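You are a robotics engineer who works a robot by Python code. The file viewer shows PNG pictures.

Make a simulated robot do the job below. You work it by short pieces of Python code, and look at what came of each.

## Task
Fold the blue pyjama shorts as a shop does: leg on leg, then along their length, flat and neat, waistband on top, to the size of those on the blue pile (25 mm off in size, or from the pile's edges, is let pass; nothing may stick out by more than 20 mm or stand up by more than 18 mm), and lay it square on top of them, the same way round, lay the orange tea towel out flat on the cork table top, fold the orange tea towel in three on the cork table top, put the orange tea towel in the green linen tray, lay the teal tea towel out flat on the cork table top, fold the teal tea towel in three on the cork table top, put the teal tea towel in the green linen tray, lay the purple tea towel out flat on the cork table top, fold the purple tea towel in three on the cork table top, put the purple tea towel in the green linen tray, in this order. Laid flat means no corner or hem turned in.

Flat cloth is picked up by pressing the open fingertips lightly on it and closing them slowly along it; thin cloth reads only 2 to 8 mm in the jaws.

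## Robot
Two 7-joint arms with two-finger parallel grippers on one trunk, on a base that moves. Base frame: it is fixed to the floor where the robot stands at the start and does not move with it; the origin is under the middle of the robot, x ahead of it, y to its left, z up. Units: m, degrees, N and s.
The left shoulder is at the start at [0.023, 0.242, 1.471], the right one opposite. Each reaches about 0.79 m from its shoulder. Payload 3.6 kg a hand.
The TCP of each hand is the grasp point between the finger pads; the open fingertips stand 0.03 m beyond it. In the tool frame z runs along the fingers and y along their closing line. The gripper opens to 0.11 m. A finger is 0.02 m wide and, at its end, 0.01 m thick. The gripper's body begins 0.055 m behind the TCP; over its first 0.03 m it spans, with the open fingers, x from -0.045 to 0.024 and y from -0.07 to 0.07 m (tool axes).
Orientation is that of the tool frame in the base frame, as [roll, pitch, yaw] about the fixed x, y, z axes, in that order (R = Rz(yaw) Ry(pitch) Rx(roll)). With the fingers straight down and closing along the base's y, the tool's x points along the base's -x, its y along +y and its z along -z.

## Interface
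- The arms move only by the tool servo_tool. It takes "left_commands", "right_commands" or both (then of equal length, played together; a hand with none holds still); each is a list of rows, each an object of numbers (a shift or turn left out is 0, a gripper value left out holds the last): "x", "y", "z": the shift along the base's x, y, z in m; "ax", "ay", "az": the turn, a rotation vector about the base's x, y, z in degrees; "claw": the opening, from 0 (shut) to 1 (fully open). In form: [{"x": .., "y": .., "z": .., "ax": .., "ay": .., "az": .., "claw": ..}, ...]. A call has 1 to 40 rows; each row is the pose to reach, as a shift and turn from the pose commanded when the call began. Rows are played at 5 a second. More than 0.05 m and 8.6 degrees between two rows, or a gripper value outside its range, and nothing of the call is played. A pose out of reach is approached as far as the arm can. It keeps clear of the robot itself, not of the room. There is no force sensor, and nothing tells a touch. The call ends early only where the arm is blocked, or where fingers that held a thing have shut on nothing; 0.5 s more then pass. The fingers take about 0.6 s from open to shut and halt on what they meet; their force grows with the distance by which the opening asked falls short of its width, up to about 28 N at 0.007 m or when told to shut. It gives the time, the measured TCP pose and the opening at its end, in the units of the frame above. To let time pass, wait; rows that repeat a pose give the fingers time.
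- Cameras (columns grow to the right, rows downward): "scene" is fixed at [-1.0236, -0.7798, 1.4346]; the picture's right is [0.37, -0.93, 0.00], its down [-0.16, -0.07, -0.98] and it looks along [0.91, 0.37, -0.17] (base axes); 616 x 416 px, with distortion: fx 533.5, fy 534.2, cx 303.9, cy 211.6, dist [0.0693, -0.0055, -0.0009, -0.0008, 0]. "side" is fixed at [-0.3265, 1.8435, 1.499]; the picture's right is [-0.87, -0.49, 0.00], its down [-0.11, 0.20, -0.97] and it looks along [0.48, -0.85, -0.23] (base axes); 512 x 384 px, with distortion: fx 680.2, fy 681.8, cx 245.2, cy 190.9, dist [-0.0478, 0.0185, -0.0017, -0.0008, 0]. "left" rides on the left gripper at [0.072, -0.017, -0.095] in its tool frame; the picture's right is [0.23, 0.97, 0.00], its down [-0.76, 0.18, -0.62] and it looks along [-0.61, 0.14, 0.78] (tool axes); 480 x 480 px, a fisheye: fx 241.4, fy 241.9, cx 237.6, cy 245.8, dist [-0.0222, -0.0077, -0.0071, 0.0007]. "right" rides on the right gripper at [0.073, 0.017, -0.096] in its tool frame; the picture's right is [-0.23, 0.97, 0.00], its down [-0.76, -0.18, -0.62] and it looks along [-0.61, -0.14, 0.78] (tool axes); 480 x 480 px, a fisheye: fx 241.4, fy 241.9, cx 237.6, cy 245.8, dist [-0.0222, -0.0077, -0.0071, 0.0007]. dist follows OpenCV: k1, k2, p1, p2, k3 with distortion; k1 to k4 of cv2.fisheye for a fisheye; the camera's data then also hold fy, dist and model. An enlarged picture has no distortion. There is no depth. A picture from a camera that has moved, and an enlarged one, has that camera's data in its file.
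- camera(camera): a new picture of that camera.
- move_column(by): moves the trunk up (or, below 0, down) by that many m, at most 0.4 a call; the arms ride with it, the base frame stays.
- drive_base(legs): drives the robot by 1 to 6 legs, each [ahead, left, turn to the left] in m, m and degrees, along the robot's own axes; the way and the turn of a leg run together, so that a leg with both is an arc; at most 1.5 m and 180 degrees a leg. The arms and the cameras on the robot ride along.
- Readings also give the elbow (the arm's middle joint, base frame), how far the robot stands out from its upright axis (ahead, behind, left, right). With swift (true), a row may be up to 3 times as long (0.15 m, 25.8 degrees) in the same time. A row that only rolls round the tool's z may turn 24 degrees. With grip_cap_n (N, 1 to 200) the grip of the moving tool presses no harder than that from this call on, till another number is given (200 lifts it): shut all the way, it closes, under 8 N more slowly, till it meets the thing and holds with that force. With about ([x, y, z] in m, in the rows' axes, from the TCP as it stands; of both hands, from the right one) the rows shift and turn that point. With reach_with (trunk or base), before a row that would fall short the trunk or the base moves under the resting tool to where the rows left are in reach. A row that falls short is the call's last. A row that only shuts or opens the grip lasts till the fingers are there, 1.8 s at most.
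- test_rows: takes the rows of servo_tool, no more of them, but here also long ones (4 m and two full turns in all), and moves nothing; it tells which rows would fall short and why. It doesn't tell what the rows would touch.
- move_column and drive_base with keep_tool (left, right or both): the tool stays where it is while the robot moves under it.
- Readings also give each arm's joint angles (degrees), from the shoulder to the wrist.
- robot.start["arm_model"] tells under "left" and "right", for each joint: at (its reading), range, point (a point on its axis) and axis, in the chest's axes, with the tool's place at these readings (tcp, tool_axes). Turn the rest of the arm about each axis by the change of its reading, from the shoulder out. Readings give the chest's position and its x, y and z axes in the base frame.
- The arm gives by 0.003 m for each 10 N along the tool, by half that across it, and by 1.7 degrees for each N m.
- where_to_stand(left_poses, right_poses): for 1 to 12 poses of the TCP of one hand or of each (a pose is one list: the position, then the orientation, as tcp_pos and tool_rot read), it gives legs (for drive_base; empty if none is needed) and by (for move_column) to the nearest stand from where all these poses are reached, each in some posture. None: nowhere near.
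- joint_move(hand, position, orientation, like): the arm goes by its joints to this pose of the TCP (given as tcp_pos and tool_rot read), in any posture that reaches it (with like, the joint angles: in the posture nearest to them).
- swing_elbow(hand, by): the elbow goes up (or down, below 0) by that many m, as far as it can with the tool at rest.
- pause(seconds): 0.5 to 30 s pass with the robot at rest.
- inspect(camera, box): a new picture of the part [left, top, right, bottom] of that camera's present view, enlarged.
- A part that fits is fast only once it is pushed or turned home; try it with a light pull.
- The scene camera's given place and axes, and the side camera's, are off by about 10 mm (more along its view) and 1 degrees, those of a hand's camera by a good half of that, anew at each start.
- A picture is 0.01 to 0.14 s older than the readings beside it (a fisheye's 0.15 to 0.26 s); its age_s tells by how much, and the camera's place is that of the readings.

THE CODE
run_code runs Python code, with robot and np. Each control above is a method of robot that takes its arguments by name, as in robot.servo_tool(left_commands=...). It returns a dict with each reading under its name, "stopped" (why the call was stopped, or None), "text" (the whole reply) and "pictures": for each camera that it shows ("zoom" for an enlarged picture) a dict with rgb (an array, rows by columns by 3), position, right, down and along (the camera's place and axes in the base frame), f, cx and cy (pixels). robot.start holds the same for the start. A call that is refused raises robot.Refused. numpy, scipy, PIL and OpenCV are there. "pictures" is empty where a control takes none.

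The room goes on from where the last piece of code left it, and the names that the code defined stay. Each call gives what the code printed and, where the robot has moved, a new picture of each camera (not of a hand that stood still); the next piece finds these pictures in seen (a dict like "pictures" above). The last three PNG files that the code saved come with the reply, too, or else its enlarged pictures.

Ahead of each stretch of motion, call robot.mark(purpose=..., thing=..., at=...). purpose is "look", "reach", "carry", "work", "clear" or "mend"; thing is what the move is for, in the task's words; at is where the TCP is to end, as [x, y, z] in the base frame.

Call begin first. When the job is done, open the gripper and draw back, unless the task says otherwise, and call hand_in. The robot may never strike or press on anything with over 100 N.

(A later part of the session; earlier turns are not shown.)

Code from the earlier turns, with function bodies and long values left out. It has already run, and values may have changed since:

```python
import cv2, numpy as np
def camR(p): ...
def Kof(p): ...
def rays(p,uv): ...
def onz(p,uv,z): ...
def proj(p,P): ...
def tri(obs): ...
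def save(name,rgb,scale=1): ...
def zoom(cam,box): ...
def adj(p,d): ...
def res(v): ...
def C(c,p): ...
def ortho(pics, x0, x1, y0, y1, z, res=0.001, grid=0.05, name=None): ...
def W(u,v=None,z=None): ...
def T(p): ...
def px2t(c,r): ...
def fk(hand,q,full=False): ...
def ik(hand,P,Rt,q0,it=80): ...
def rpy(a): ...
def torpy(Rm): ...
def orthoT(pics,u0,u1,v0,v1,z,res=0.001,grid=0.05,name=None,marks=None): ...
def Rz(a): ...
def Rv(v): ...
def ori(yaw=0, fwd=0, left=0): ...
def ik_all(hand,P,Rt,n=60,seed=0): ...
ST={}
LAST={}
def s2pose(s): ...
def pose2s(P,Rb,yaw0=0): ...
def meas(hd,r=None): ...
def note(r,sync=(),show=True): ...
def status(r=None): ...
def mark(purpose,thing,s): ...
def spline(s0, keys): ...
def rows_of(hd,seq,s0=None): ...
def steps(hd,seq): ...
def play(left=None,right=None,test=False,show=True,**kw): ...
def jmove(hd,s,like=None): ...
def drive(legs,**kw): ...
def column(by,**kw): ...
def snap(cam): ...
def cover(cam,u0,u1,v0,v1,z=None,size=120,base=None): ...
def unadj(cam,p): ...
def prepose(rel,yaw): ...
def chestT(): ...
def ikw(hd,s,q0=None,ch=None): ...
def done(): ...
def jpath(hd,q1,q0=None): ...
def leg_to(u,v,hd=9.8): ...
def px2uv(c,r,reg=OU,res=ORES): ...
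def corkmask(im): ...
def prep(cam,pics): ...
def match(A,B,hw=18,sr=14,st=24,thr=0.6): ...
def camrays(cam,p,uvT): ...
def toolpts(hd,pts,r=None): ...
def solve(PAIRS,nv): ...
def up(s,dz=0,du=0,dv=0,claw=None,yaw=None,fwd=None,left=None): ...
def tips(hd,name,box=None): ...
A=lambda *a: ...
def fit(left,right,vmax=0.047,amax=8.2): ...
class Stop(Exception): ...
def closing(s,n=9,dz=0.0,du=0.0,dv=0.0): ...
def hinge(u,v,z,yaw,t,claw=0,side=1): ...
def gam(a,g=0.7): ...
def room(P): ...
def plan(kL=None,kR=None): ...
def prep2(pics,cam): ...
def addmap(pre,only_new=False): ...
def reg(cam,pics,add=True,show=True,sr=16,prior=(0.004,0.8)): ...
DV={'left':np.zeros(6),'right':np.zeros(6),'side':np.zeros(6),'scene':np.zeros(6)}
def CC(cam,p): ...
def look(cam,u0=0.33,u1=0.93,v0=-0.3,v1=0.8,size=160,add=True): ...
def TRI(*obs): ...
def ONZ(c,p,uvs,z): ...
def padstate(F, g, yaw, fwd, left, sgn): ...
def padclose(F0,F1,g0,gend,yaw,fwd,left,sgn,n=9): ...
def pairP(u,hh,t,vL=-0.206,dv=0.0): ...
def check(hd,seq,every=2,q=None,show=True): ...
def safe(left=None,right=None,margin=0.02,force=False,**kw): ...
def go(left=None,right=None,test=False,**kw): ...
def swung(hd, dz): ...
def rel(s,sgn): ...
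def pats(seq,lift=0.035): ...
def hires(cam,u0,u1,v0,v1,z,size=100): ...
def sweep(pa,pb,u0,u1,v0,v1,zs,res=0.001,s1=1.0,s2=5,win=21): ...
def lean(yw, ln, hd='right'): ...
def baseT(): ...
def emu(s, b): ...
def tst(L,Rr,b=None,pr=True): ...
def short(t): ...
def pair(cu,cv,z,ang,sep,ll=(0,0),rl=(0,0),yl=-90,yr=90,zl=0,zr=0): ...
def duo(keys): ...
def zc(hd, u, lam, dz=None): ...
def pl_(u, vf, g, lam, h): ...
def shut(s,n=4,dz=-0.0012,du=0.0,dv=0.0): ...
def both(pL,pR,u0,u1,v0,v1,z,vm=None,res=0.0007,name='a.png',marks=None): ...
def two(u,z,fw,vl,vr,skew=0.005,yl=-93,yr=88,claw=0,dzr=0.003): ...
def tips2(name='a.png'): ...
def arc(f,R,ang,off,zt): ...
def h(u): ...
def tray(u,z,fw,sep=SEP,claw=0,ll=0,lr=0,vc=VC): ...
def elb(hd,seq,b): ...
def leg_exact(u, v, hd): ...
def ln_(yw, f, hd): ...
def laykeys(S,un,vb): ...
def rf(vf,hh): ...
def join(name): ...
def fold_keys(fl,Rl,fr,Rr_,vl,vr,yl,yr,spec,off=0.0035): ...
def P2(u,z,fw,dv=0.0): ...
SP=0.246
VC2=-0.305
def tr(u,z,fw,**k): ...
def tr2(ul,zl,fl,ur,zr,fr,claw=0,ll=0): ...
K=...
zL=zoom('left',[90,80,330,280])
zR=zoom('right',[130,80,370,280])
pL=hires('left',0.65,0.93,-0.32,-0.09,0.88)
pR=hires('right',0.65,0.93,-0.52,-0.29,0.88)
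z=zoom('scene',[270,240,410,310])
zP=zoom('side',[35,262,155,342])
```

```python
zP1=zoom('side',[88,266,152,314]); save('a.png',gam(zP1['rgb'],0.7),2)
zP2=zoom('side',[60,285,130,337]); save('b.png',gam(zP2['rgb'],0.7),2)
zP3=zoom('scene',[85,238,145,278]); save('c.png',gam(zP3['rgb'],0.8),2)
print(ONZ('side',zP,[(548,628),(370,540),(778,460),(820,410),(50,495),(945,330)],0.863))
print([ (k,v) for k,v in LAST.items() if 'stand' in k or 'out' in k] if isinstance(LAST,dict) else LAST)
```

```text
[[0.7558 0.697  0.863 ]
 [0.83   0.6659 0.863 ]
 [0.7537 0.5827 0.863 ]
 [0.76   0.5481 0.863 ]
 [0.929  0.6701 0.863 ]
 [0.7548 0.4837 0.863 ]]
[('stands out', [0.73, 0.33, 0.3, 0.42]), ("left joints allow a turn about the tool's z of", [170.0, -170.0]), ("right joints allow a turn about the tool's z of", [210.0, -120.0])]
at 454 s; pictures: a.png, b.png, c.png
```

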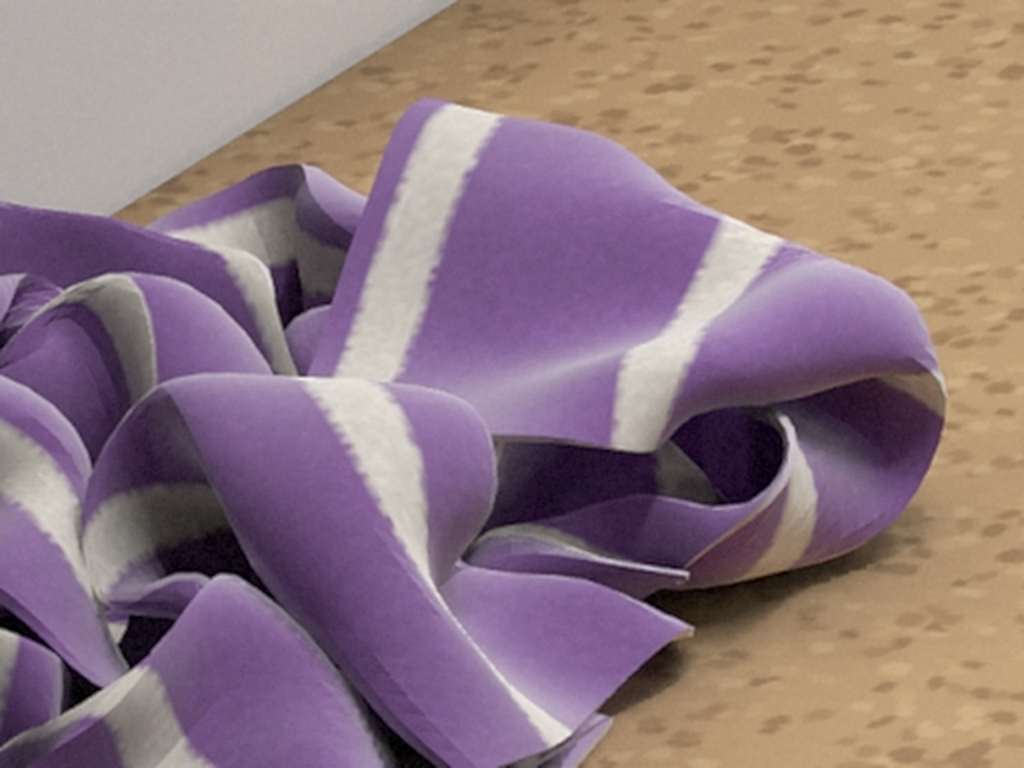

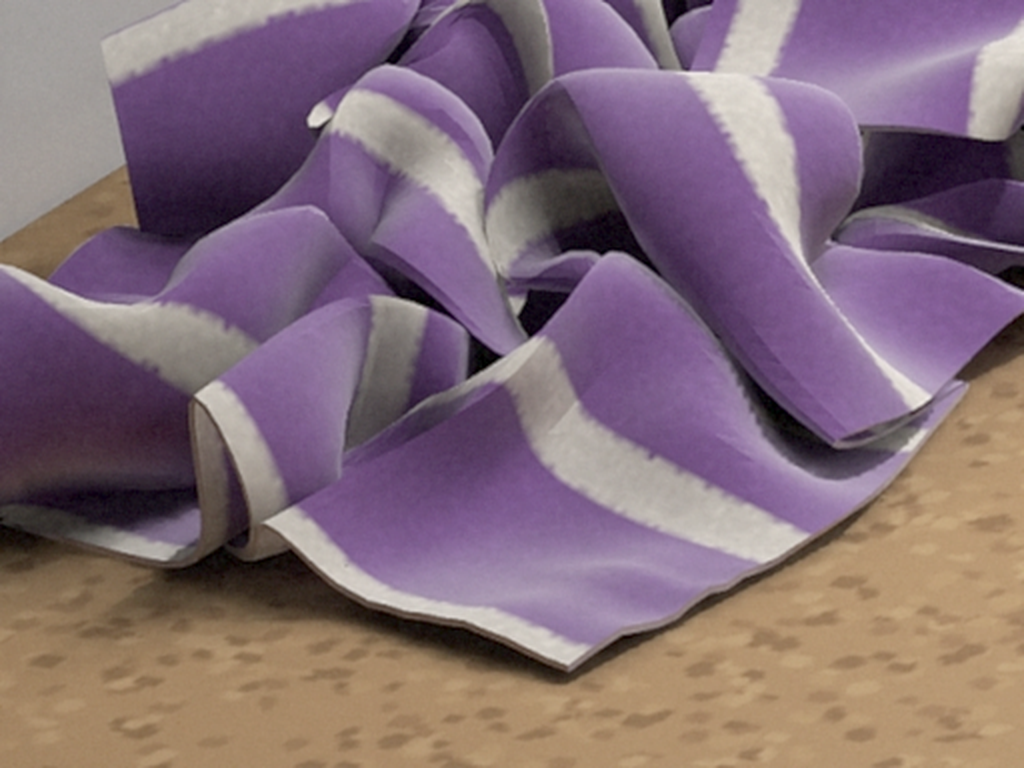

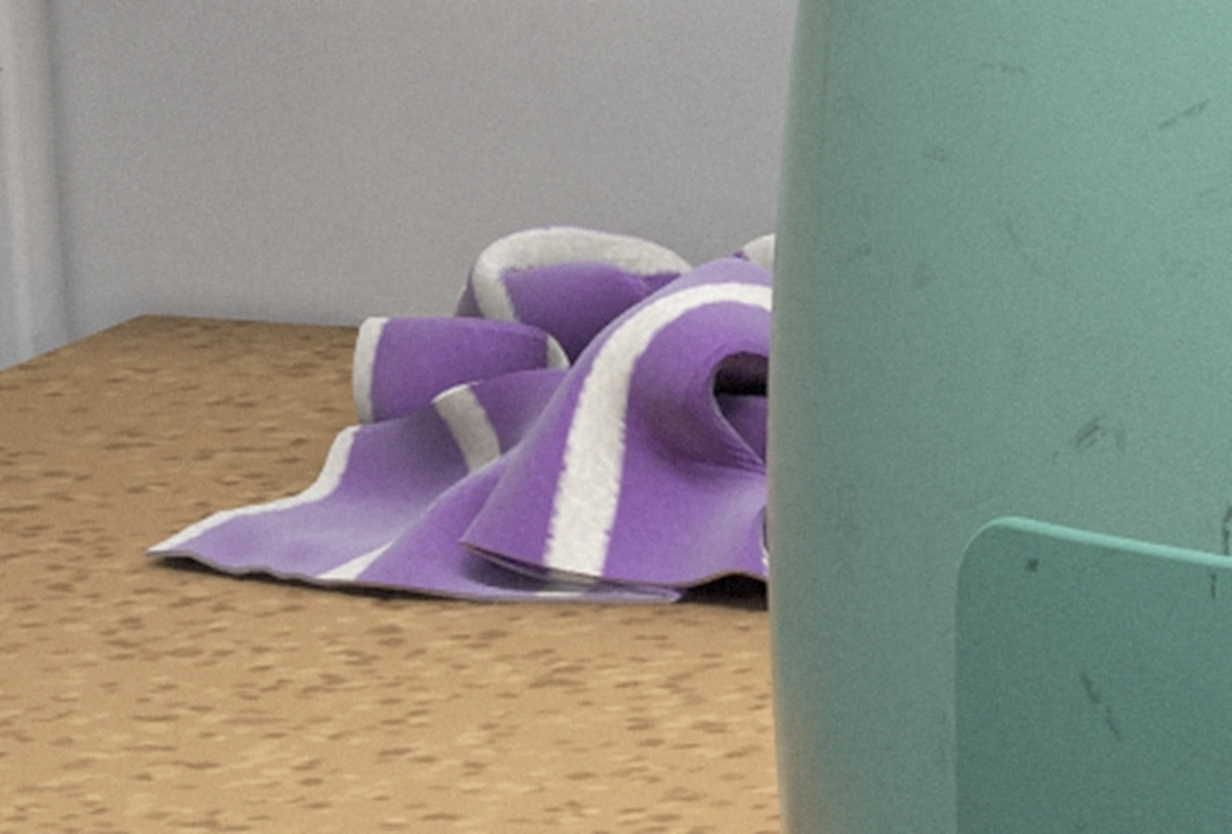

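```python
mark('reach','purple tea towel',A(0.77,0.68,0.865,0,0,0,0.3))
BP=(0.108,0.46,8)
lg=leg_exact(*BP); print(lg)
# path of the base and of both tips on this arc
c=baseT(); 
for f in np.linspace(0,1,6):
    th=np.radians(lg[2]*f); V=np.array([[np.sin(th),-(1-np.cos(th))],[1-np.cos(th),np.sin(th)]])/th if f>0 else np.eye(2)
    d=V@np.array(lg[:2])*f; a=np.radians(c[2]); R2=np.array([[np.cos(a),-np.sin(a)],[np.sin(a),np.cos(a)]]); p=c[:2]+R2@d
    R3=np.array([[np.cos(th),-np.sin(th)],[np.sin(th),np.cos(th)]])
    print(round(f,1),np.round(p,3),[np.round(p+R3@(ST[k][:2]-c[:2]),3) for k in('left','right')])
```

```text
[0.008113969539606093, 0.5218340622164935, 17.900000000000002]
0.0 [ 0.091 -0.06 ] [array([ 0.735, -0.18 ]), array([ 0.738, -0.426])]
0.2 [0.108 0.044] [array([ 0.758, -0.036]), array([ 0.776, -0.282])]
0.4 [0.117 0.147] [array([0.771, 0.108]), array([ 0.805, -0.136])]
0.6 [0.121 0.252] [array([0.776, 0.253]), array([0.825, 0.012])]
0.8 [0.118 0.356] [array([0.771, 0.399]), array([0.835, 0.161])]
1.0 [0.108 0.46 ] [array([0.758, 0.543]), array([0.836, 0.31 ])]
at 454 s; pictures: none, as the robot has not moved
```

```python
BP=(0.102,0.46,8)
r=drive([leg_exact(*BP)]); print(r['stopped'],baseT())
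pL=look('left',0.55,0.94,0.35,0.81); 
zL=zoom('left',[140,60,400,290]); save('a.png',gam(zL['rgb'],0.7),2)
zR=zoom('right',[100,60,380,300]); save('b.png',gam(zR['rgb'],0.7),2)
```

```text
left tip [0.7525 0.5459 0.9748] ang [-72.2  18.3   5.7] gap 0.0332 err [0. 0. 0.] q [  98   -5  -86   47  101 -100    3] elb [0.45 0.7  1.17]
right tip [0.831  0.3129 0.9808] ang [107.8  18.    5.8] gap 0.0332 err [0. 0. 0.] q [  82   23  -47   57   87 -111  -43] elb [0.51 0.18 1.11]
t 457.1 chest [0.157 0.472 1.179] base [0.0196, 0.478, 17.6]
None [0.1007 0.4677 7.8   ]
left reg n 336 med 0.11 mm; rot [-0.47  0.17 -0.05] true-told tip mm [-5.7  0.3  2.2]
at 457 s; pictures: scene, right, left, side, a.png, b.png
```

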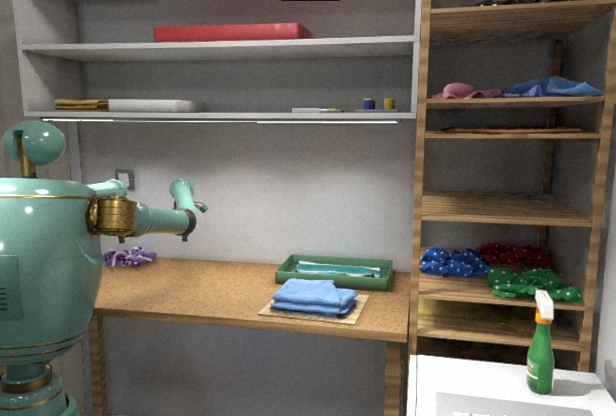

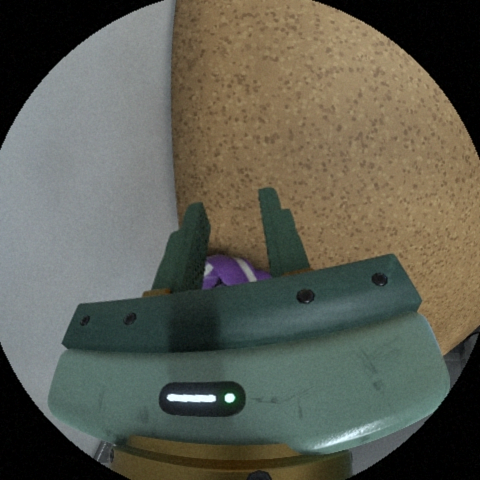

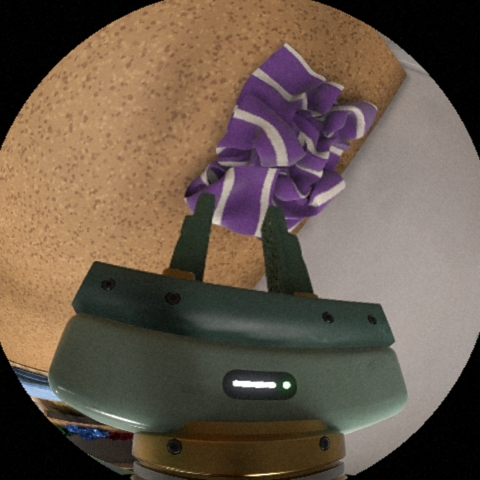

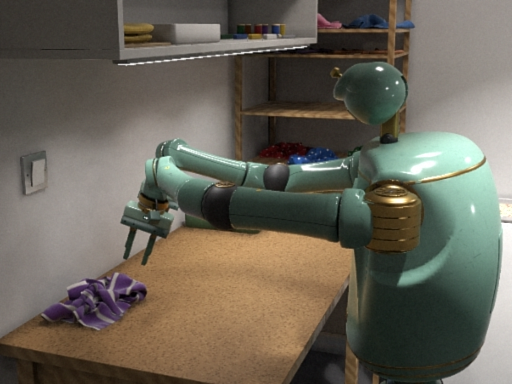

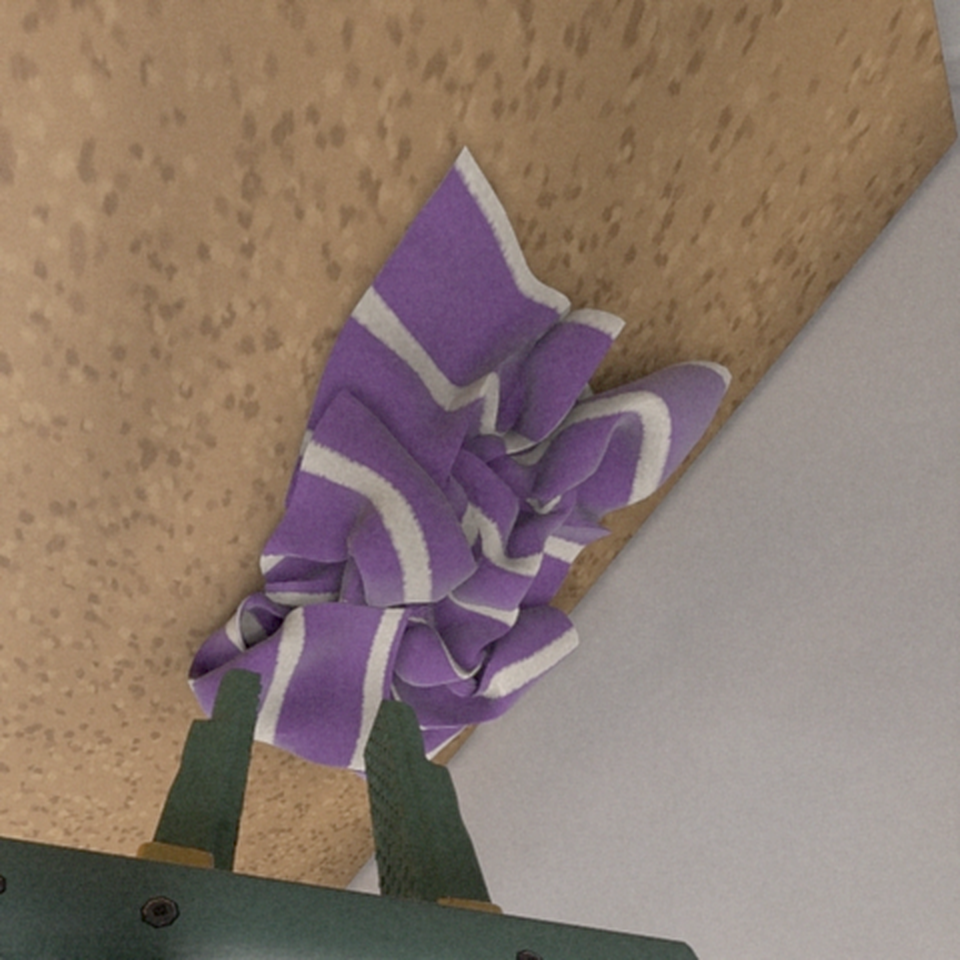

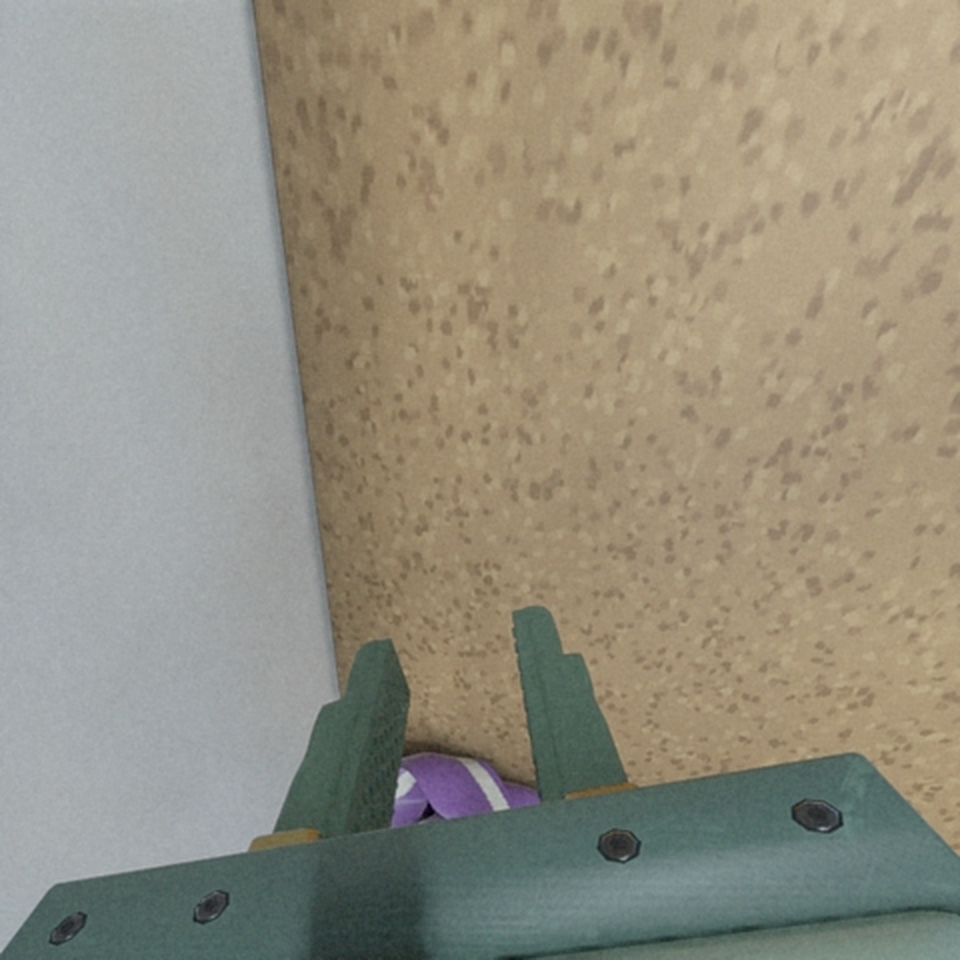

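```python
zL=zoom('left',[215,130,335,250]); save('a.png',gam(zL['rgb'],0.7),2)
zC=zoom('scene',[108,238,162,274]); save('b.png',gam(zC['rgb'],0.7),2)
zR=zoom('right',[190,235,280,305]); save('c.png',gam(zR['rgb'],0.7),2)
```

```text
at 457 s; pictures: a.png, b.png, c.png
```

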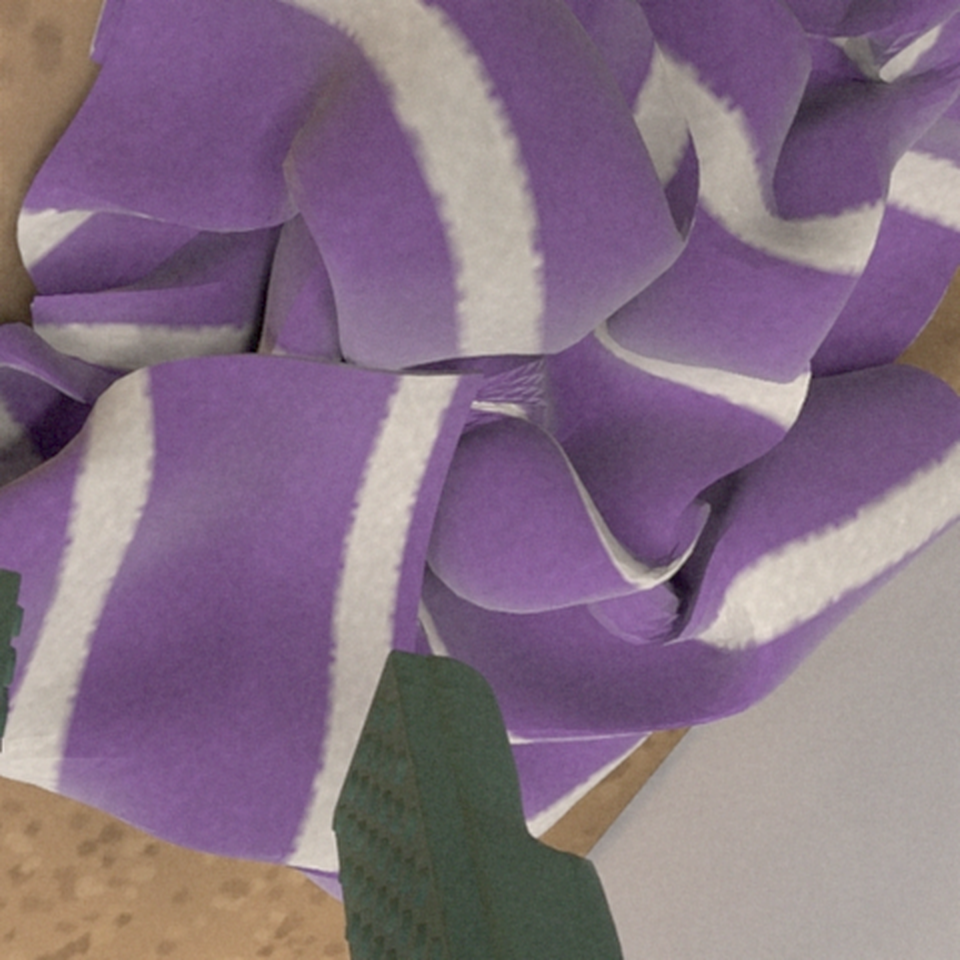

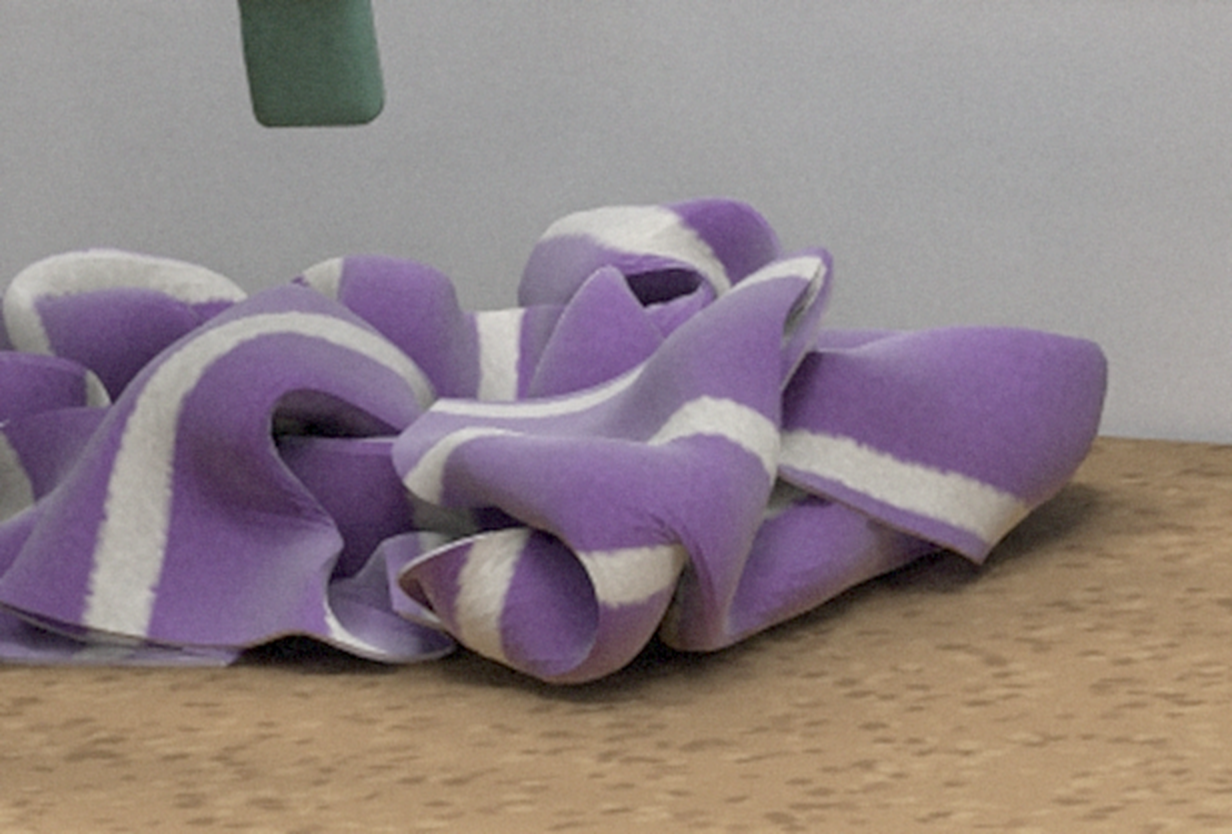

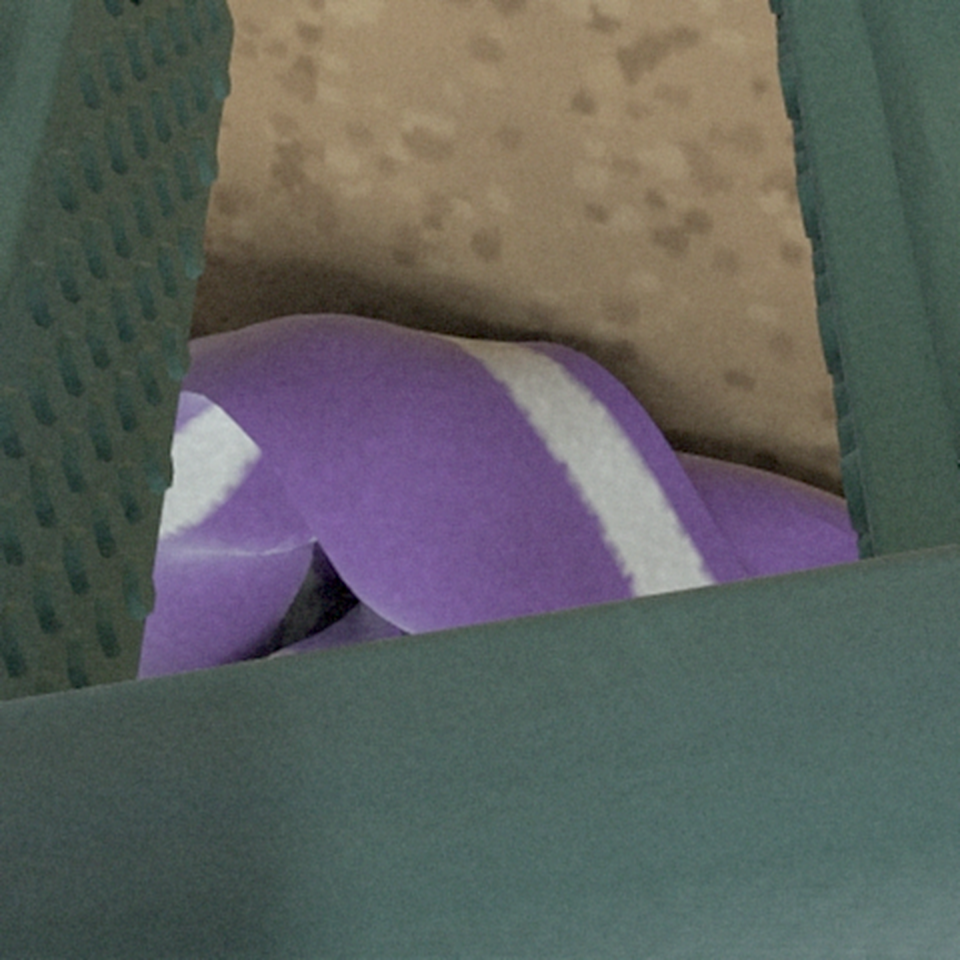

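```python
_=look('scene',0.35,0.93,-0.05,0.45,size=100); print(DV['scene'])
print('corner',TRI(('left',zL,(480,375)),('scene',zC,(437,398))))
print('edge@stripe2',TRI(('left',zL,(135,372)),('side',zP1,(635,450))), TRI(('left',zL,(135,372)),('scene',zC,(422,492))))
print('edge@stripe2 near side',TRI(('left',zL,(150,367)),('side',zP1,(612,447))))
print('hem crest',TRI(('side',zP1,(425,100)),('scene',zC,(822,250))))
print('stripe2 crest',TRI(('side',zP1,(750,228)),('scene',zC,(715,398))))
print('hem pt',TRI(('side',zP1,(310,375)),('left',zL,(455,450))),TRI(('side',zP1,(310,375)),('left',zL,(470,400))),TRI(('side',zP1,(310,375)),('left',zL,(440,500))))
print('left corner',TRI(('side',zP2,(570,670)),('scene',zP3,(147,553))))
print('far-right corner?',ONZ('scene',zC,[(980,565)],0.865))
orthoT(hires('left',0.70,0.94,0.42,0.74,0.885),0.70,0.94,0.42,0.74,0.885,res=0.00035,grid=0.02,name='a.png')
```

```text
scene reg: too few 1
[0. 0. 0. 0. 0. 0.]
corner (array([0.8252, 0.5685, 0.8827]), array([0.0005, 0.0005]))
edge@stripe2 (array([0.7687, 0.5486, 0.8908]), array([0.0013, 0.0013])) (array([0.7771, 0.5451, 0.8783]), array([0.0009, 0.0009]))
edge@stripe2 near side (array([0.7708, 0.5504, 0.8915]), array([0.0006, 0.0006]))
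hem crest (array([0.8327, 0.4948, 0.9156]), array([0.0036, 0.0036]))
stripe2 crest (array([0.7804, 0.4879, 0.9003]), array([0.002, 0.002]))
hem pt (array([0.8157, 0.5603, 0.9006]), array([0.0002, 0.0002])) (array([0.8106, 0.5681, 0.9041]), array([0.0002, 0.0002])) (array([0.8212, 0.5519, 0.8968]), array([0.0004, 0.0004]))
left corner (array([0.7618, 0.6871, 0.8551]), array([0.0029, 0.0029]))
far-right corner? [[0.8016 0.4513 0.865 ]]
at 457 s; pictures: a.png
```

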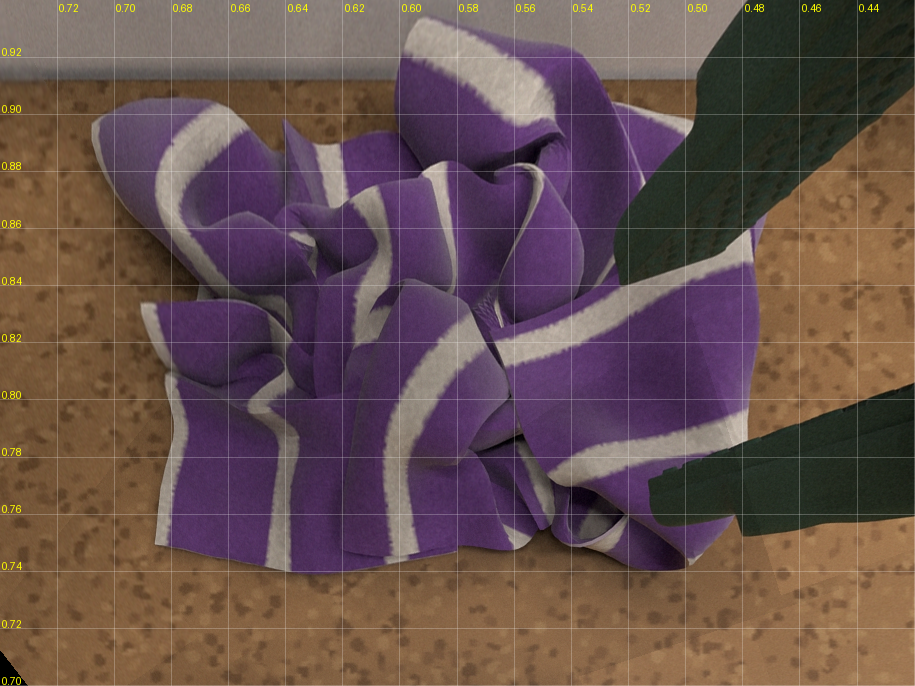

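```python
view0=[CC('left',zoom('left',b)) for b in ([215,135,295,215],[255,135,335,215],[215,175,295,255])]
zS0=zoom('side',[88,266,152,314])
gL=A(0.803,0.545,0.890,19,16.5,-47,0.3); hL=A(0.79,0.59,0.945,19,16.5,-47,0.3)
hR=A(0.775,0.435,0.93,90,45,0,0.3); gR=A(0.83,0.465,0.875,90,45,0,0.3)
tst([hL,gL],[hR,gR])
```

```text
left hand would fall short: row 1, 2 (row 1: the arm is stretched; short by 0.041 m and 50.0 degrees; the last pose is in reach with the trunk moved by -0.15 m; with reach_with the robot looks for a place from which the rows are in reach)
at 457 s; pictures: scene, side, 2052_zoom.png, 2053_zoom.png, 2054_zoom.png
```

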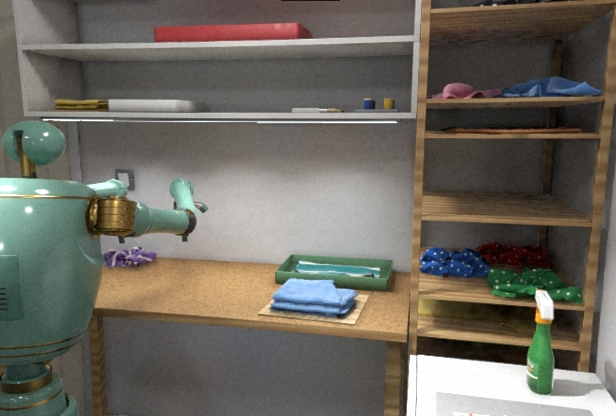

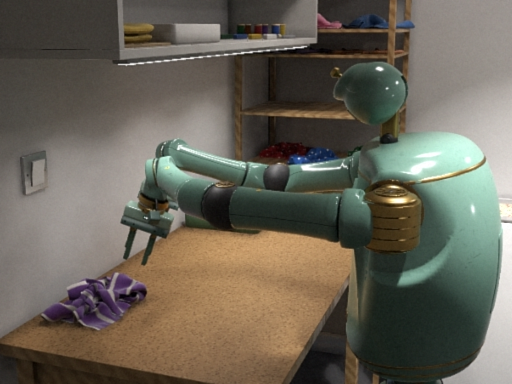

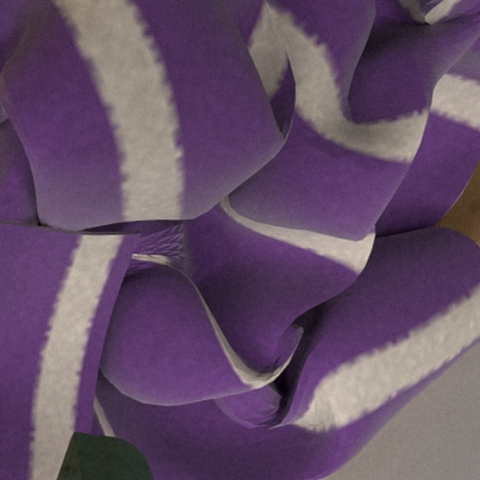

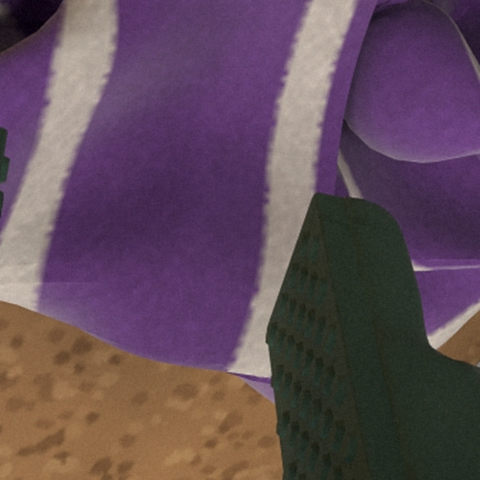

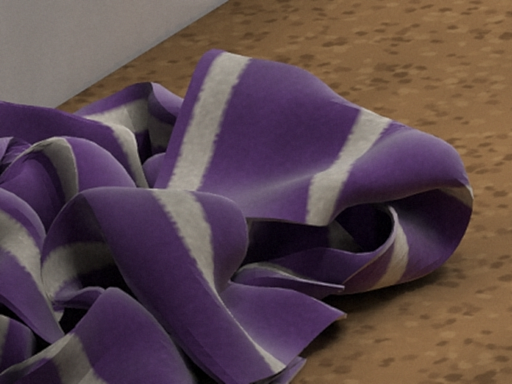

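```python
def Ld(u,v,z,az,ln,yaw,claw=0):
    # fingers swung by ln toward azimuth az (0 = +u, -90 = right)
    return A(u,v,z,yaw,ln*np.cos(np.radians(az)),ln*np.sin(np.radians(az)),claw)
b0=baseT()
for hd_ in (2,-2,-6,-10):
    for az,ln in((-71,50),(-62,50),(-55,50)):
        gL=Ld(0.803,0.545,0.890,az,ln,az+90,0.3); hL=Ld(0.79,0.59,0.945,az,ln,az+90,0.3)
        t=tst([hL,gL],[hR,gR],(b0[0],b0[1],hd_),pr=False); print(hd_,az,ln,t[:150])
zc1=zoom('side',[95,30,175,90]); save('a.png',gam(zc1['rgb'],0.6),2)
zc2=zoom('scene',[10,95,110,150]); save('b.png',gam(zc2['rgb'],0.8),2)
```

```text
2 -71 50 every row is in reach
2 -62 50 every row is in reach
2 -55 50 every row is in reach
-2 -71 50 every row is in reach
-2 -62 50 every row is in reach
-2 -55 50 every row is in reach
-6 -71 50 every row is in reach
-6 -62 50 every row is in reach
-6 -55 50 every row is in reach
-10 -71 50 right hand would fall short: row 2 (row 2: joint 2 at its end (1 is at the shoulder); short by 0.016 m and 0.0 degrees; the last pose is in reach with
-10 -62 50 right hand would fall short: row 2 (row 2: joint 2 at its end (1 is at the shoulder); short by 0.016 m and 0.0 degrees; the last pose is in reach with
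-10 -55 50 right hand would fall short: row 2 (row 2: joint 2 at its end (1 is at the shoulder); short by 0.016 m and 0.0 degrees; the last pose is in reach with
at 457 s; pictures: scene, side, a.png, b.png
```

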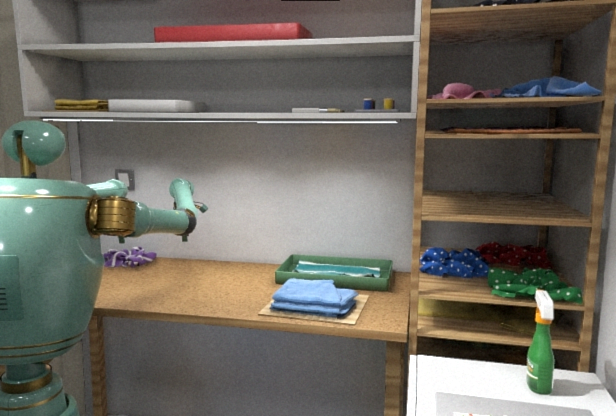

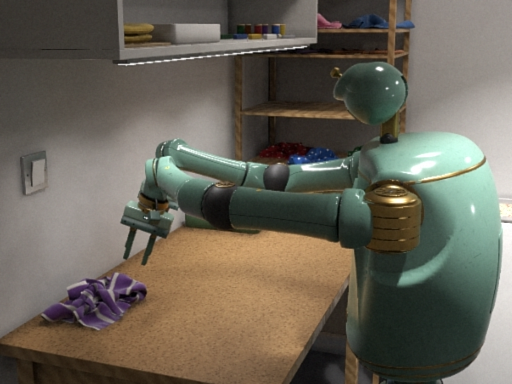

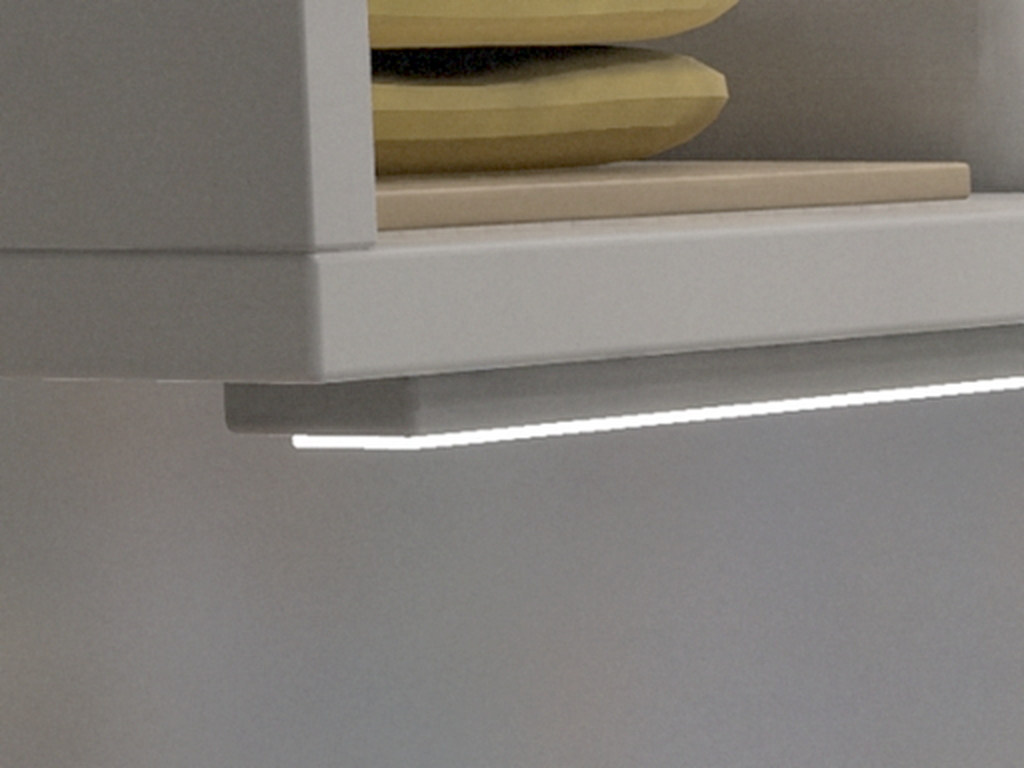

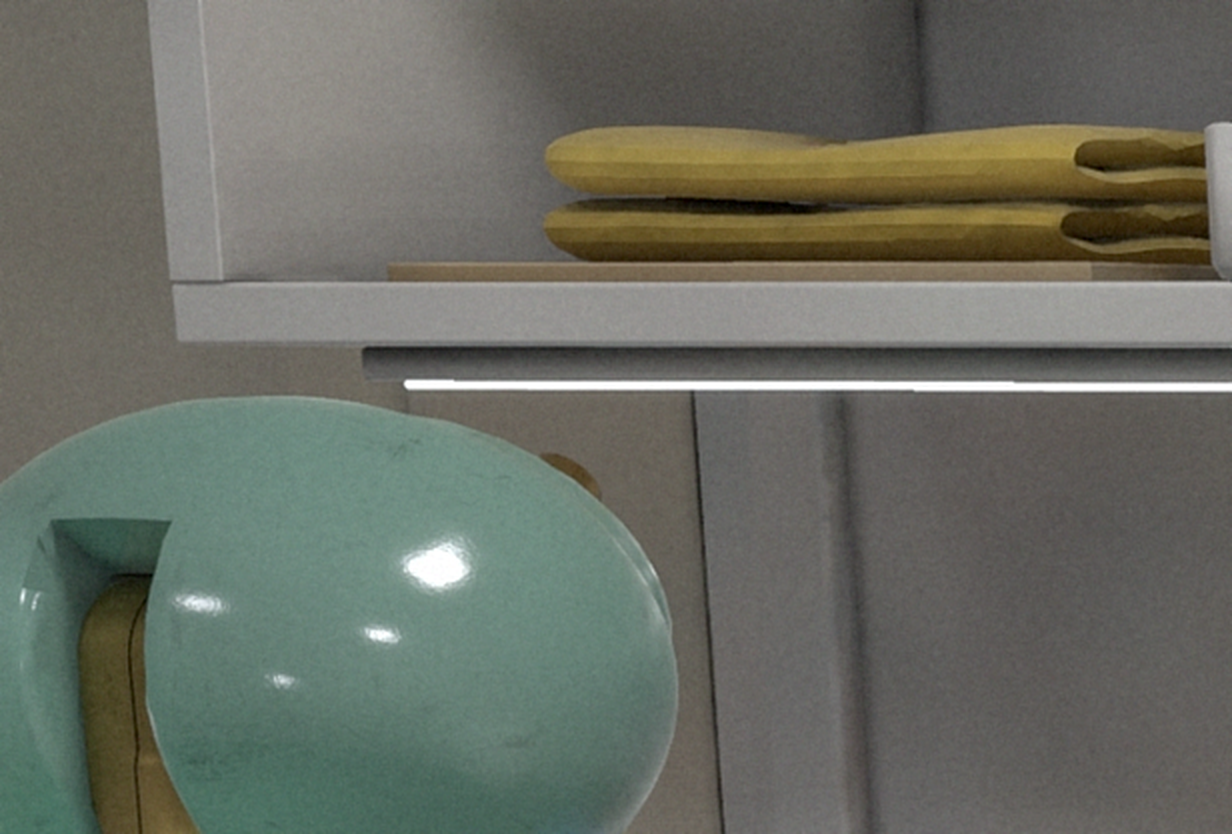

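```python
print('cab',TRI(('side',zc1,(322,380)),('scene',zc2,(178,341))),'strip',TRI(('side',zc1,(415,449)),('scene',zc2,(430,391))))
def room(P):
    P=np.atleast_2d(P); u,v,z=P.T
    def box(lo,hi):
        d=np.maximum(np.maximum(np.array(lo)-P,P-np.array(hi)),0); return np.linalg.norm(d,axis=1)
    return dict(cab=box([0.605,-0.59,1.432],[1.0,0.82,2.2]),strip=box([0.615,-0.55,1.422],[0.68,0.78,1.5]),wall=0.945-u,shelf=box([0.32,-1.1,0],[1.0,-0.59,2.2]))
B1=(0.10,0.467,0)
gL=Ld(0.803,0.545,0.890,-71,50,19,0.3); hL=Ld(0.79,0.59,0.945,-71,50,19,0.3)
Ls=[hL,gL,Ld(0.79,0.565,0.97,-68,52,0),Ld(0.80,0.60,1.15,-55,70,-40),Ld(0.84,0.60,1.34,-42,100,-42),Ld(0.87,0.60,1.34,-40,100,-40),Ld(0.75,0.60,1.23,-50,85,-65),Ld(0.55,0.60,1.05,-70,65,-110),Ld(0.375,0.60,0.875,-90,48,-178)]
Rs=[hR,gR,A(0.81,0.44,0.96,90,48,0,0),A(0.80,0.33,1.15,90,70,0,0),A(0.84,0.32,1.33,90,100,0,0),A(0.87,0.32,1.33,90,100,0,0),A(0.75,0.32,1.22,90,75,0,0),A(0.55,0.32,1.04,90,35,0,0),A(0.36,0.32,0.877,90,3,0,0)]
def dense(S,k=4): 
    S=np.array(S); return np.array([S[i]+(S[i+1]-S[i])*f for i in range(len(S)-1) for f in np.arange(1,k+1)/k])
tst(Ls[:6],Rs[:6],B1)
B2=(0.05,0.467,0)
tst(Ls[3:],Rs[3:],B2)
```

```text
cab (array([0.6057, 0.8108, 1.4471]), array([0.0048, 0.0048])) strip (array([0.6284, 0.7464, 1.4337]), array([0.0053, 0.0053]))
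every row is in reach
every row is in reach
at 457 s; pictures: scene, side
```

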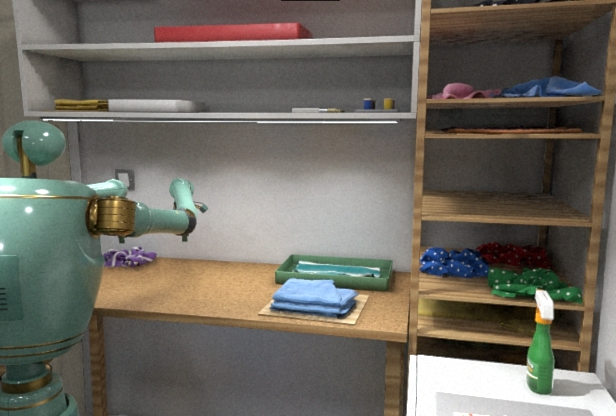

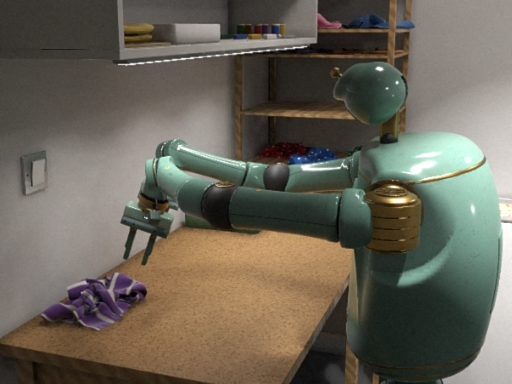

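```python
mark('reach','purple tea towel',gL)
r=drive([[0,0,-7.8]]); print(r['stopped'],baseT())
hL=Ld(0.785,0.595,0.95,-71,50,19,0.3); hR=A(0.765,0.425,0.935,90,42,0,0.3)
go([(7,Ld(0.765,0.545,0.995,-55,30,-25,0.3)),(7,hL)],[(7,A(0.78,0.32,0.975,94,30,0,0.3)),(7,hR)])
pL=look('left',0.50,0.94,0.35,0.81); pR=look('right',0.55,0.94,0.1,0.5)
zL=zoom('left',[150,90,330,270]); save('a.png',gam(zL['rgb'],0.7),2)
zR=zoom('right',[130,100,330,290]); save('b.png',gam(zR['rgb'],0.7),2)
```

```text
left tip [0.7579 0.4587 0.9748] ang [-80.   18.9   3.1] gap 0.0332 err [0. 0. 0.] q [  98   -5  -86   47  101 -100    3] elb [0.48 0.65 1.17]
right tip [0.8038 0.2172 0.981 ] ang [100.1  18.6   3.3] gap 0.0332 err [0. 0. 0.] q [  82   23  -47   57   87 -111  -43] elb [0.47 0.12 1.11]
t 458.3 chest [0.157 0.466 1.179] base [0.023, 0.476, 10.0]
None [0.1037 0.4651 0.2   ]
every row is in reach
left rows 18 max step [0.013 8.064]
right rows 18 max step [0.018 1.927]
left tip [0.7846 0.594  0.9495] ang [ 18.9  16.2 -47.3] gap 0.0332 err [-0.0004 -0.001  -0.0005] q [ 79  28 -64  54 128 -74  51] elb [0.45 0.83 1.09]
right tip [0.7647 0.4249 0.9352] ang [89.8 41.8  0.1] gap 0.0332 err [-0.0003 -0.0001  0.0002] q [  70   10  -61   82   52 -100   -2] elb [0.46 0.19 1.04]
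t 462.4 chest [0.157 0.465 1.179] base [0.023, 0.4759, 10.0]
left reg n 202 med 0.1 mm; rot [-0.48 -0.    0.05] true-told tip mm [-5.2 -0.1  3.6]
right reg n 129 med 0.06 mm; rot [0.33 0.09 0.53] true-told tip mm [-6.6  1.9 -3.8]
at 462 s; pictures: scene, right, left, side, a.png, b.png
```

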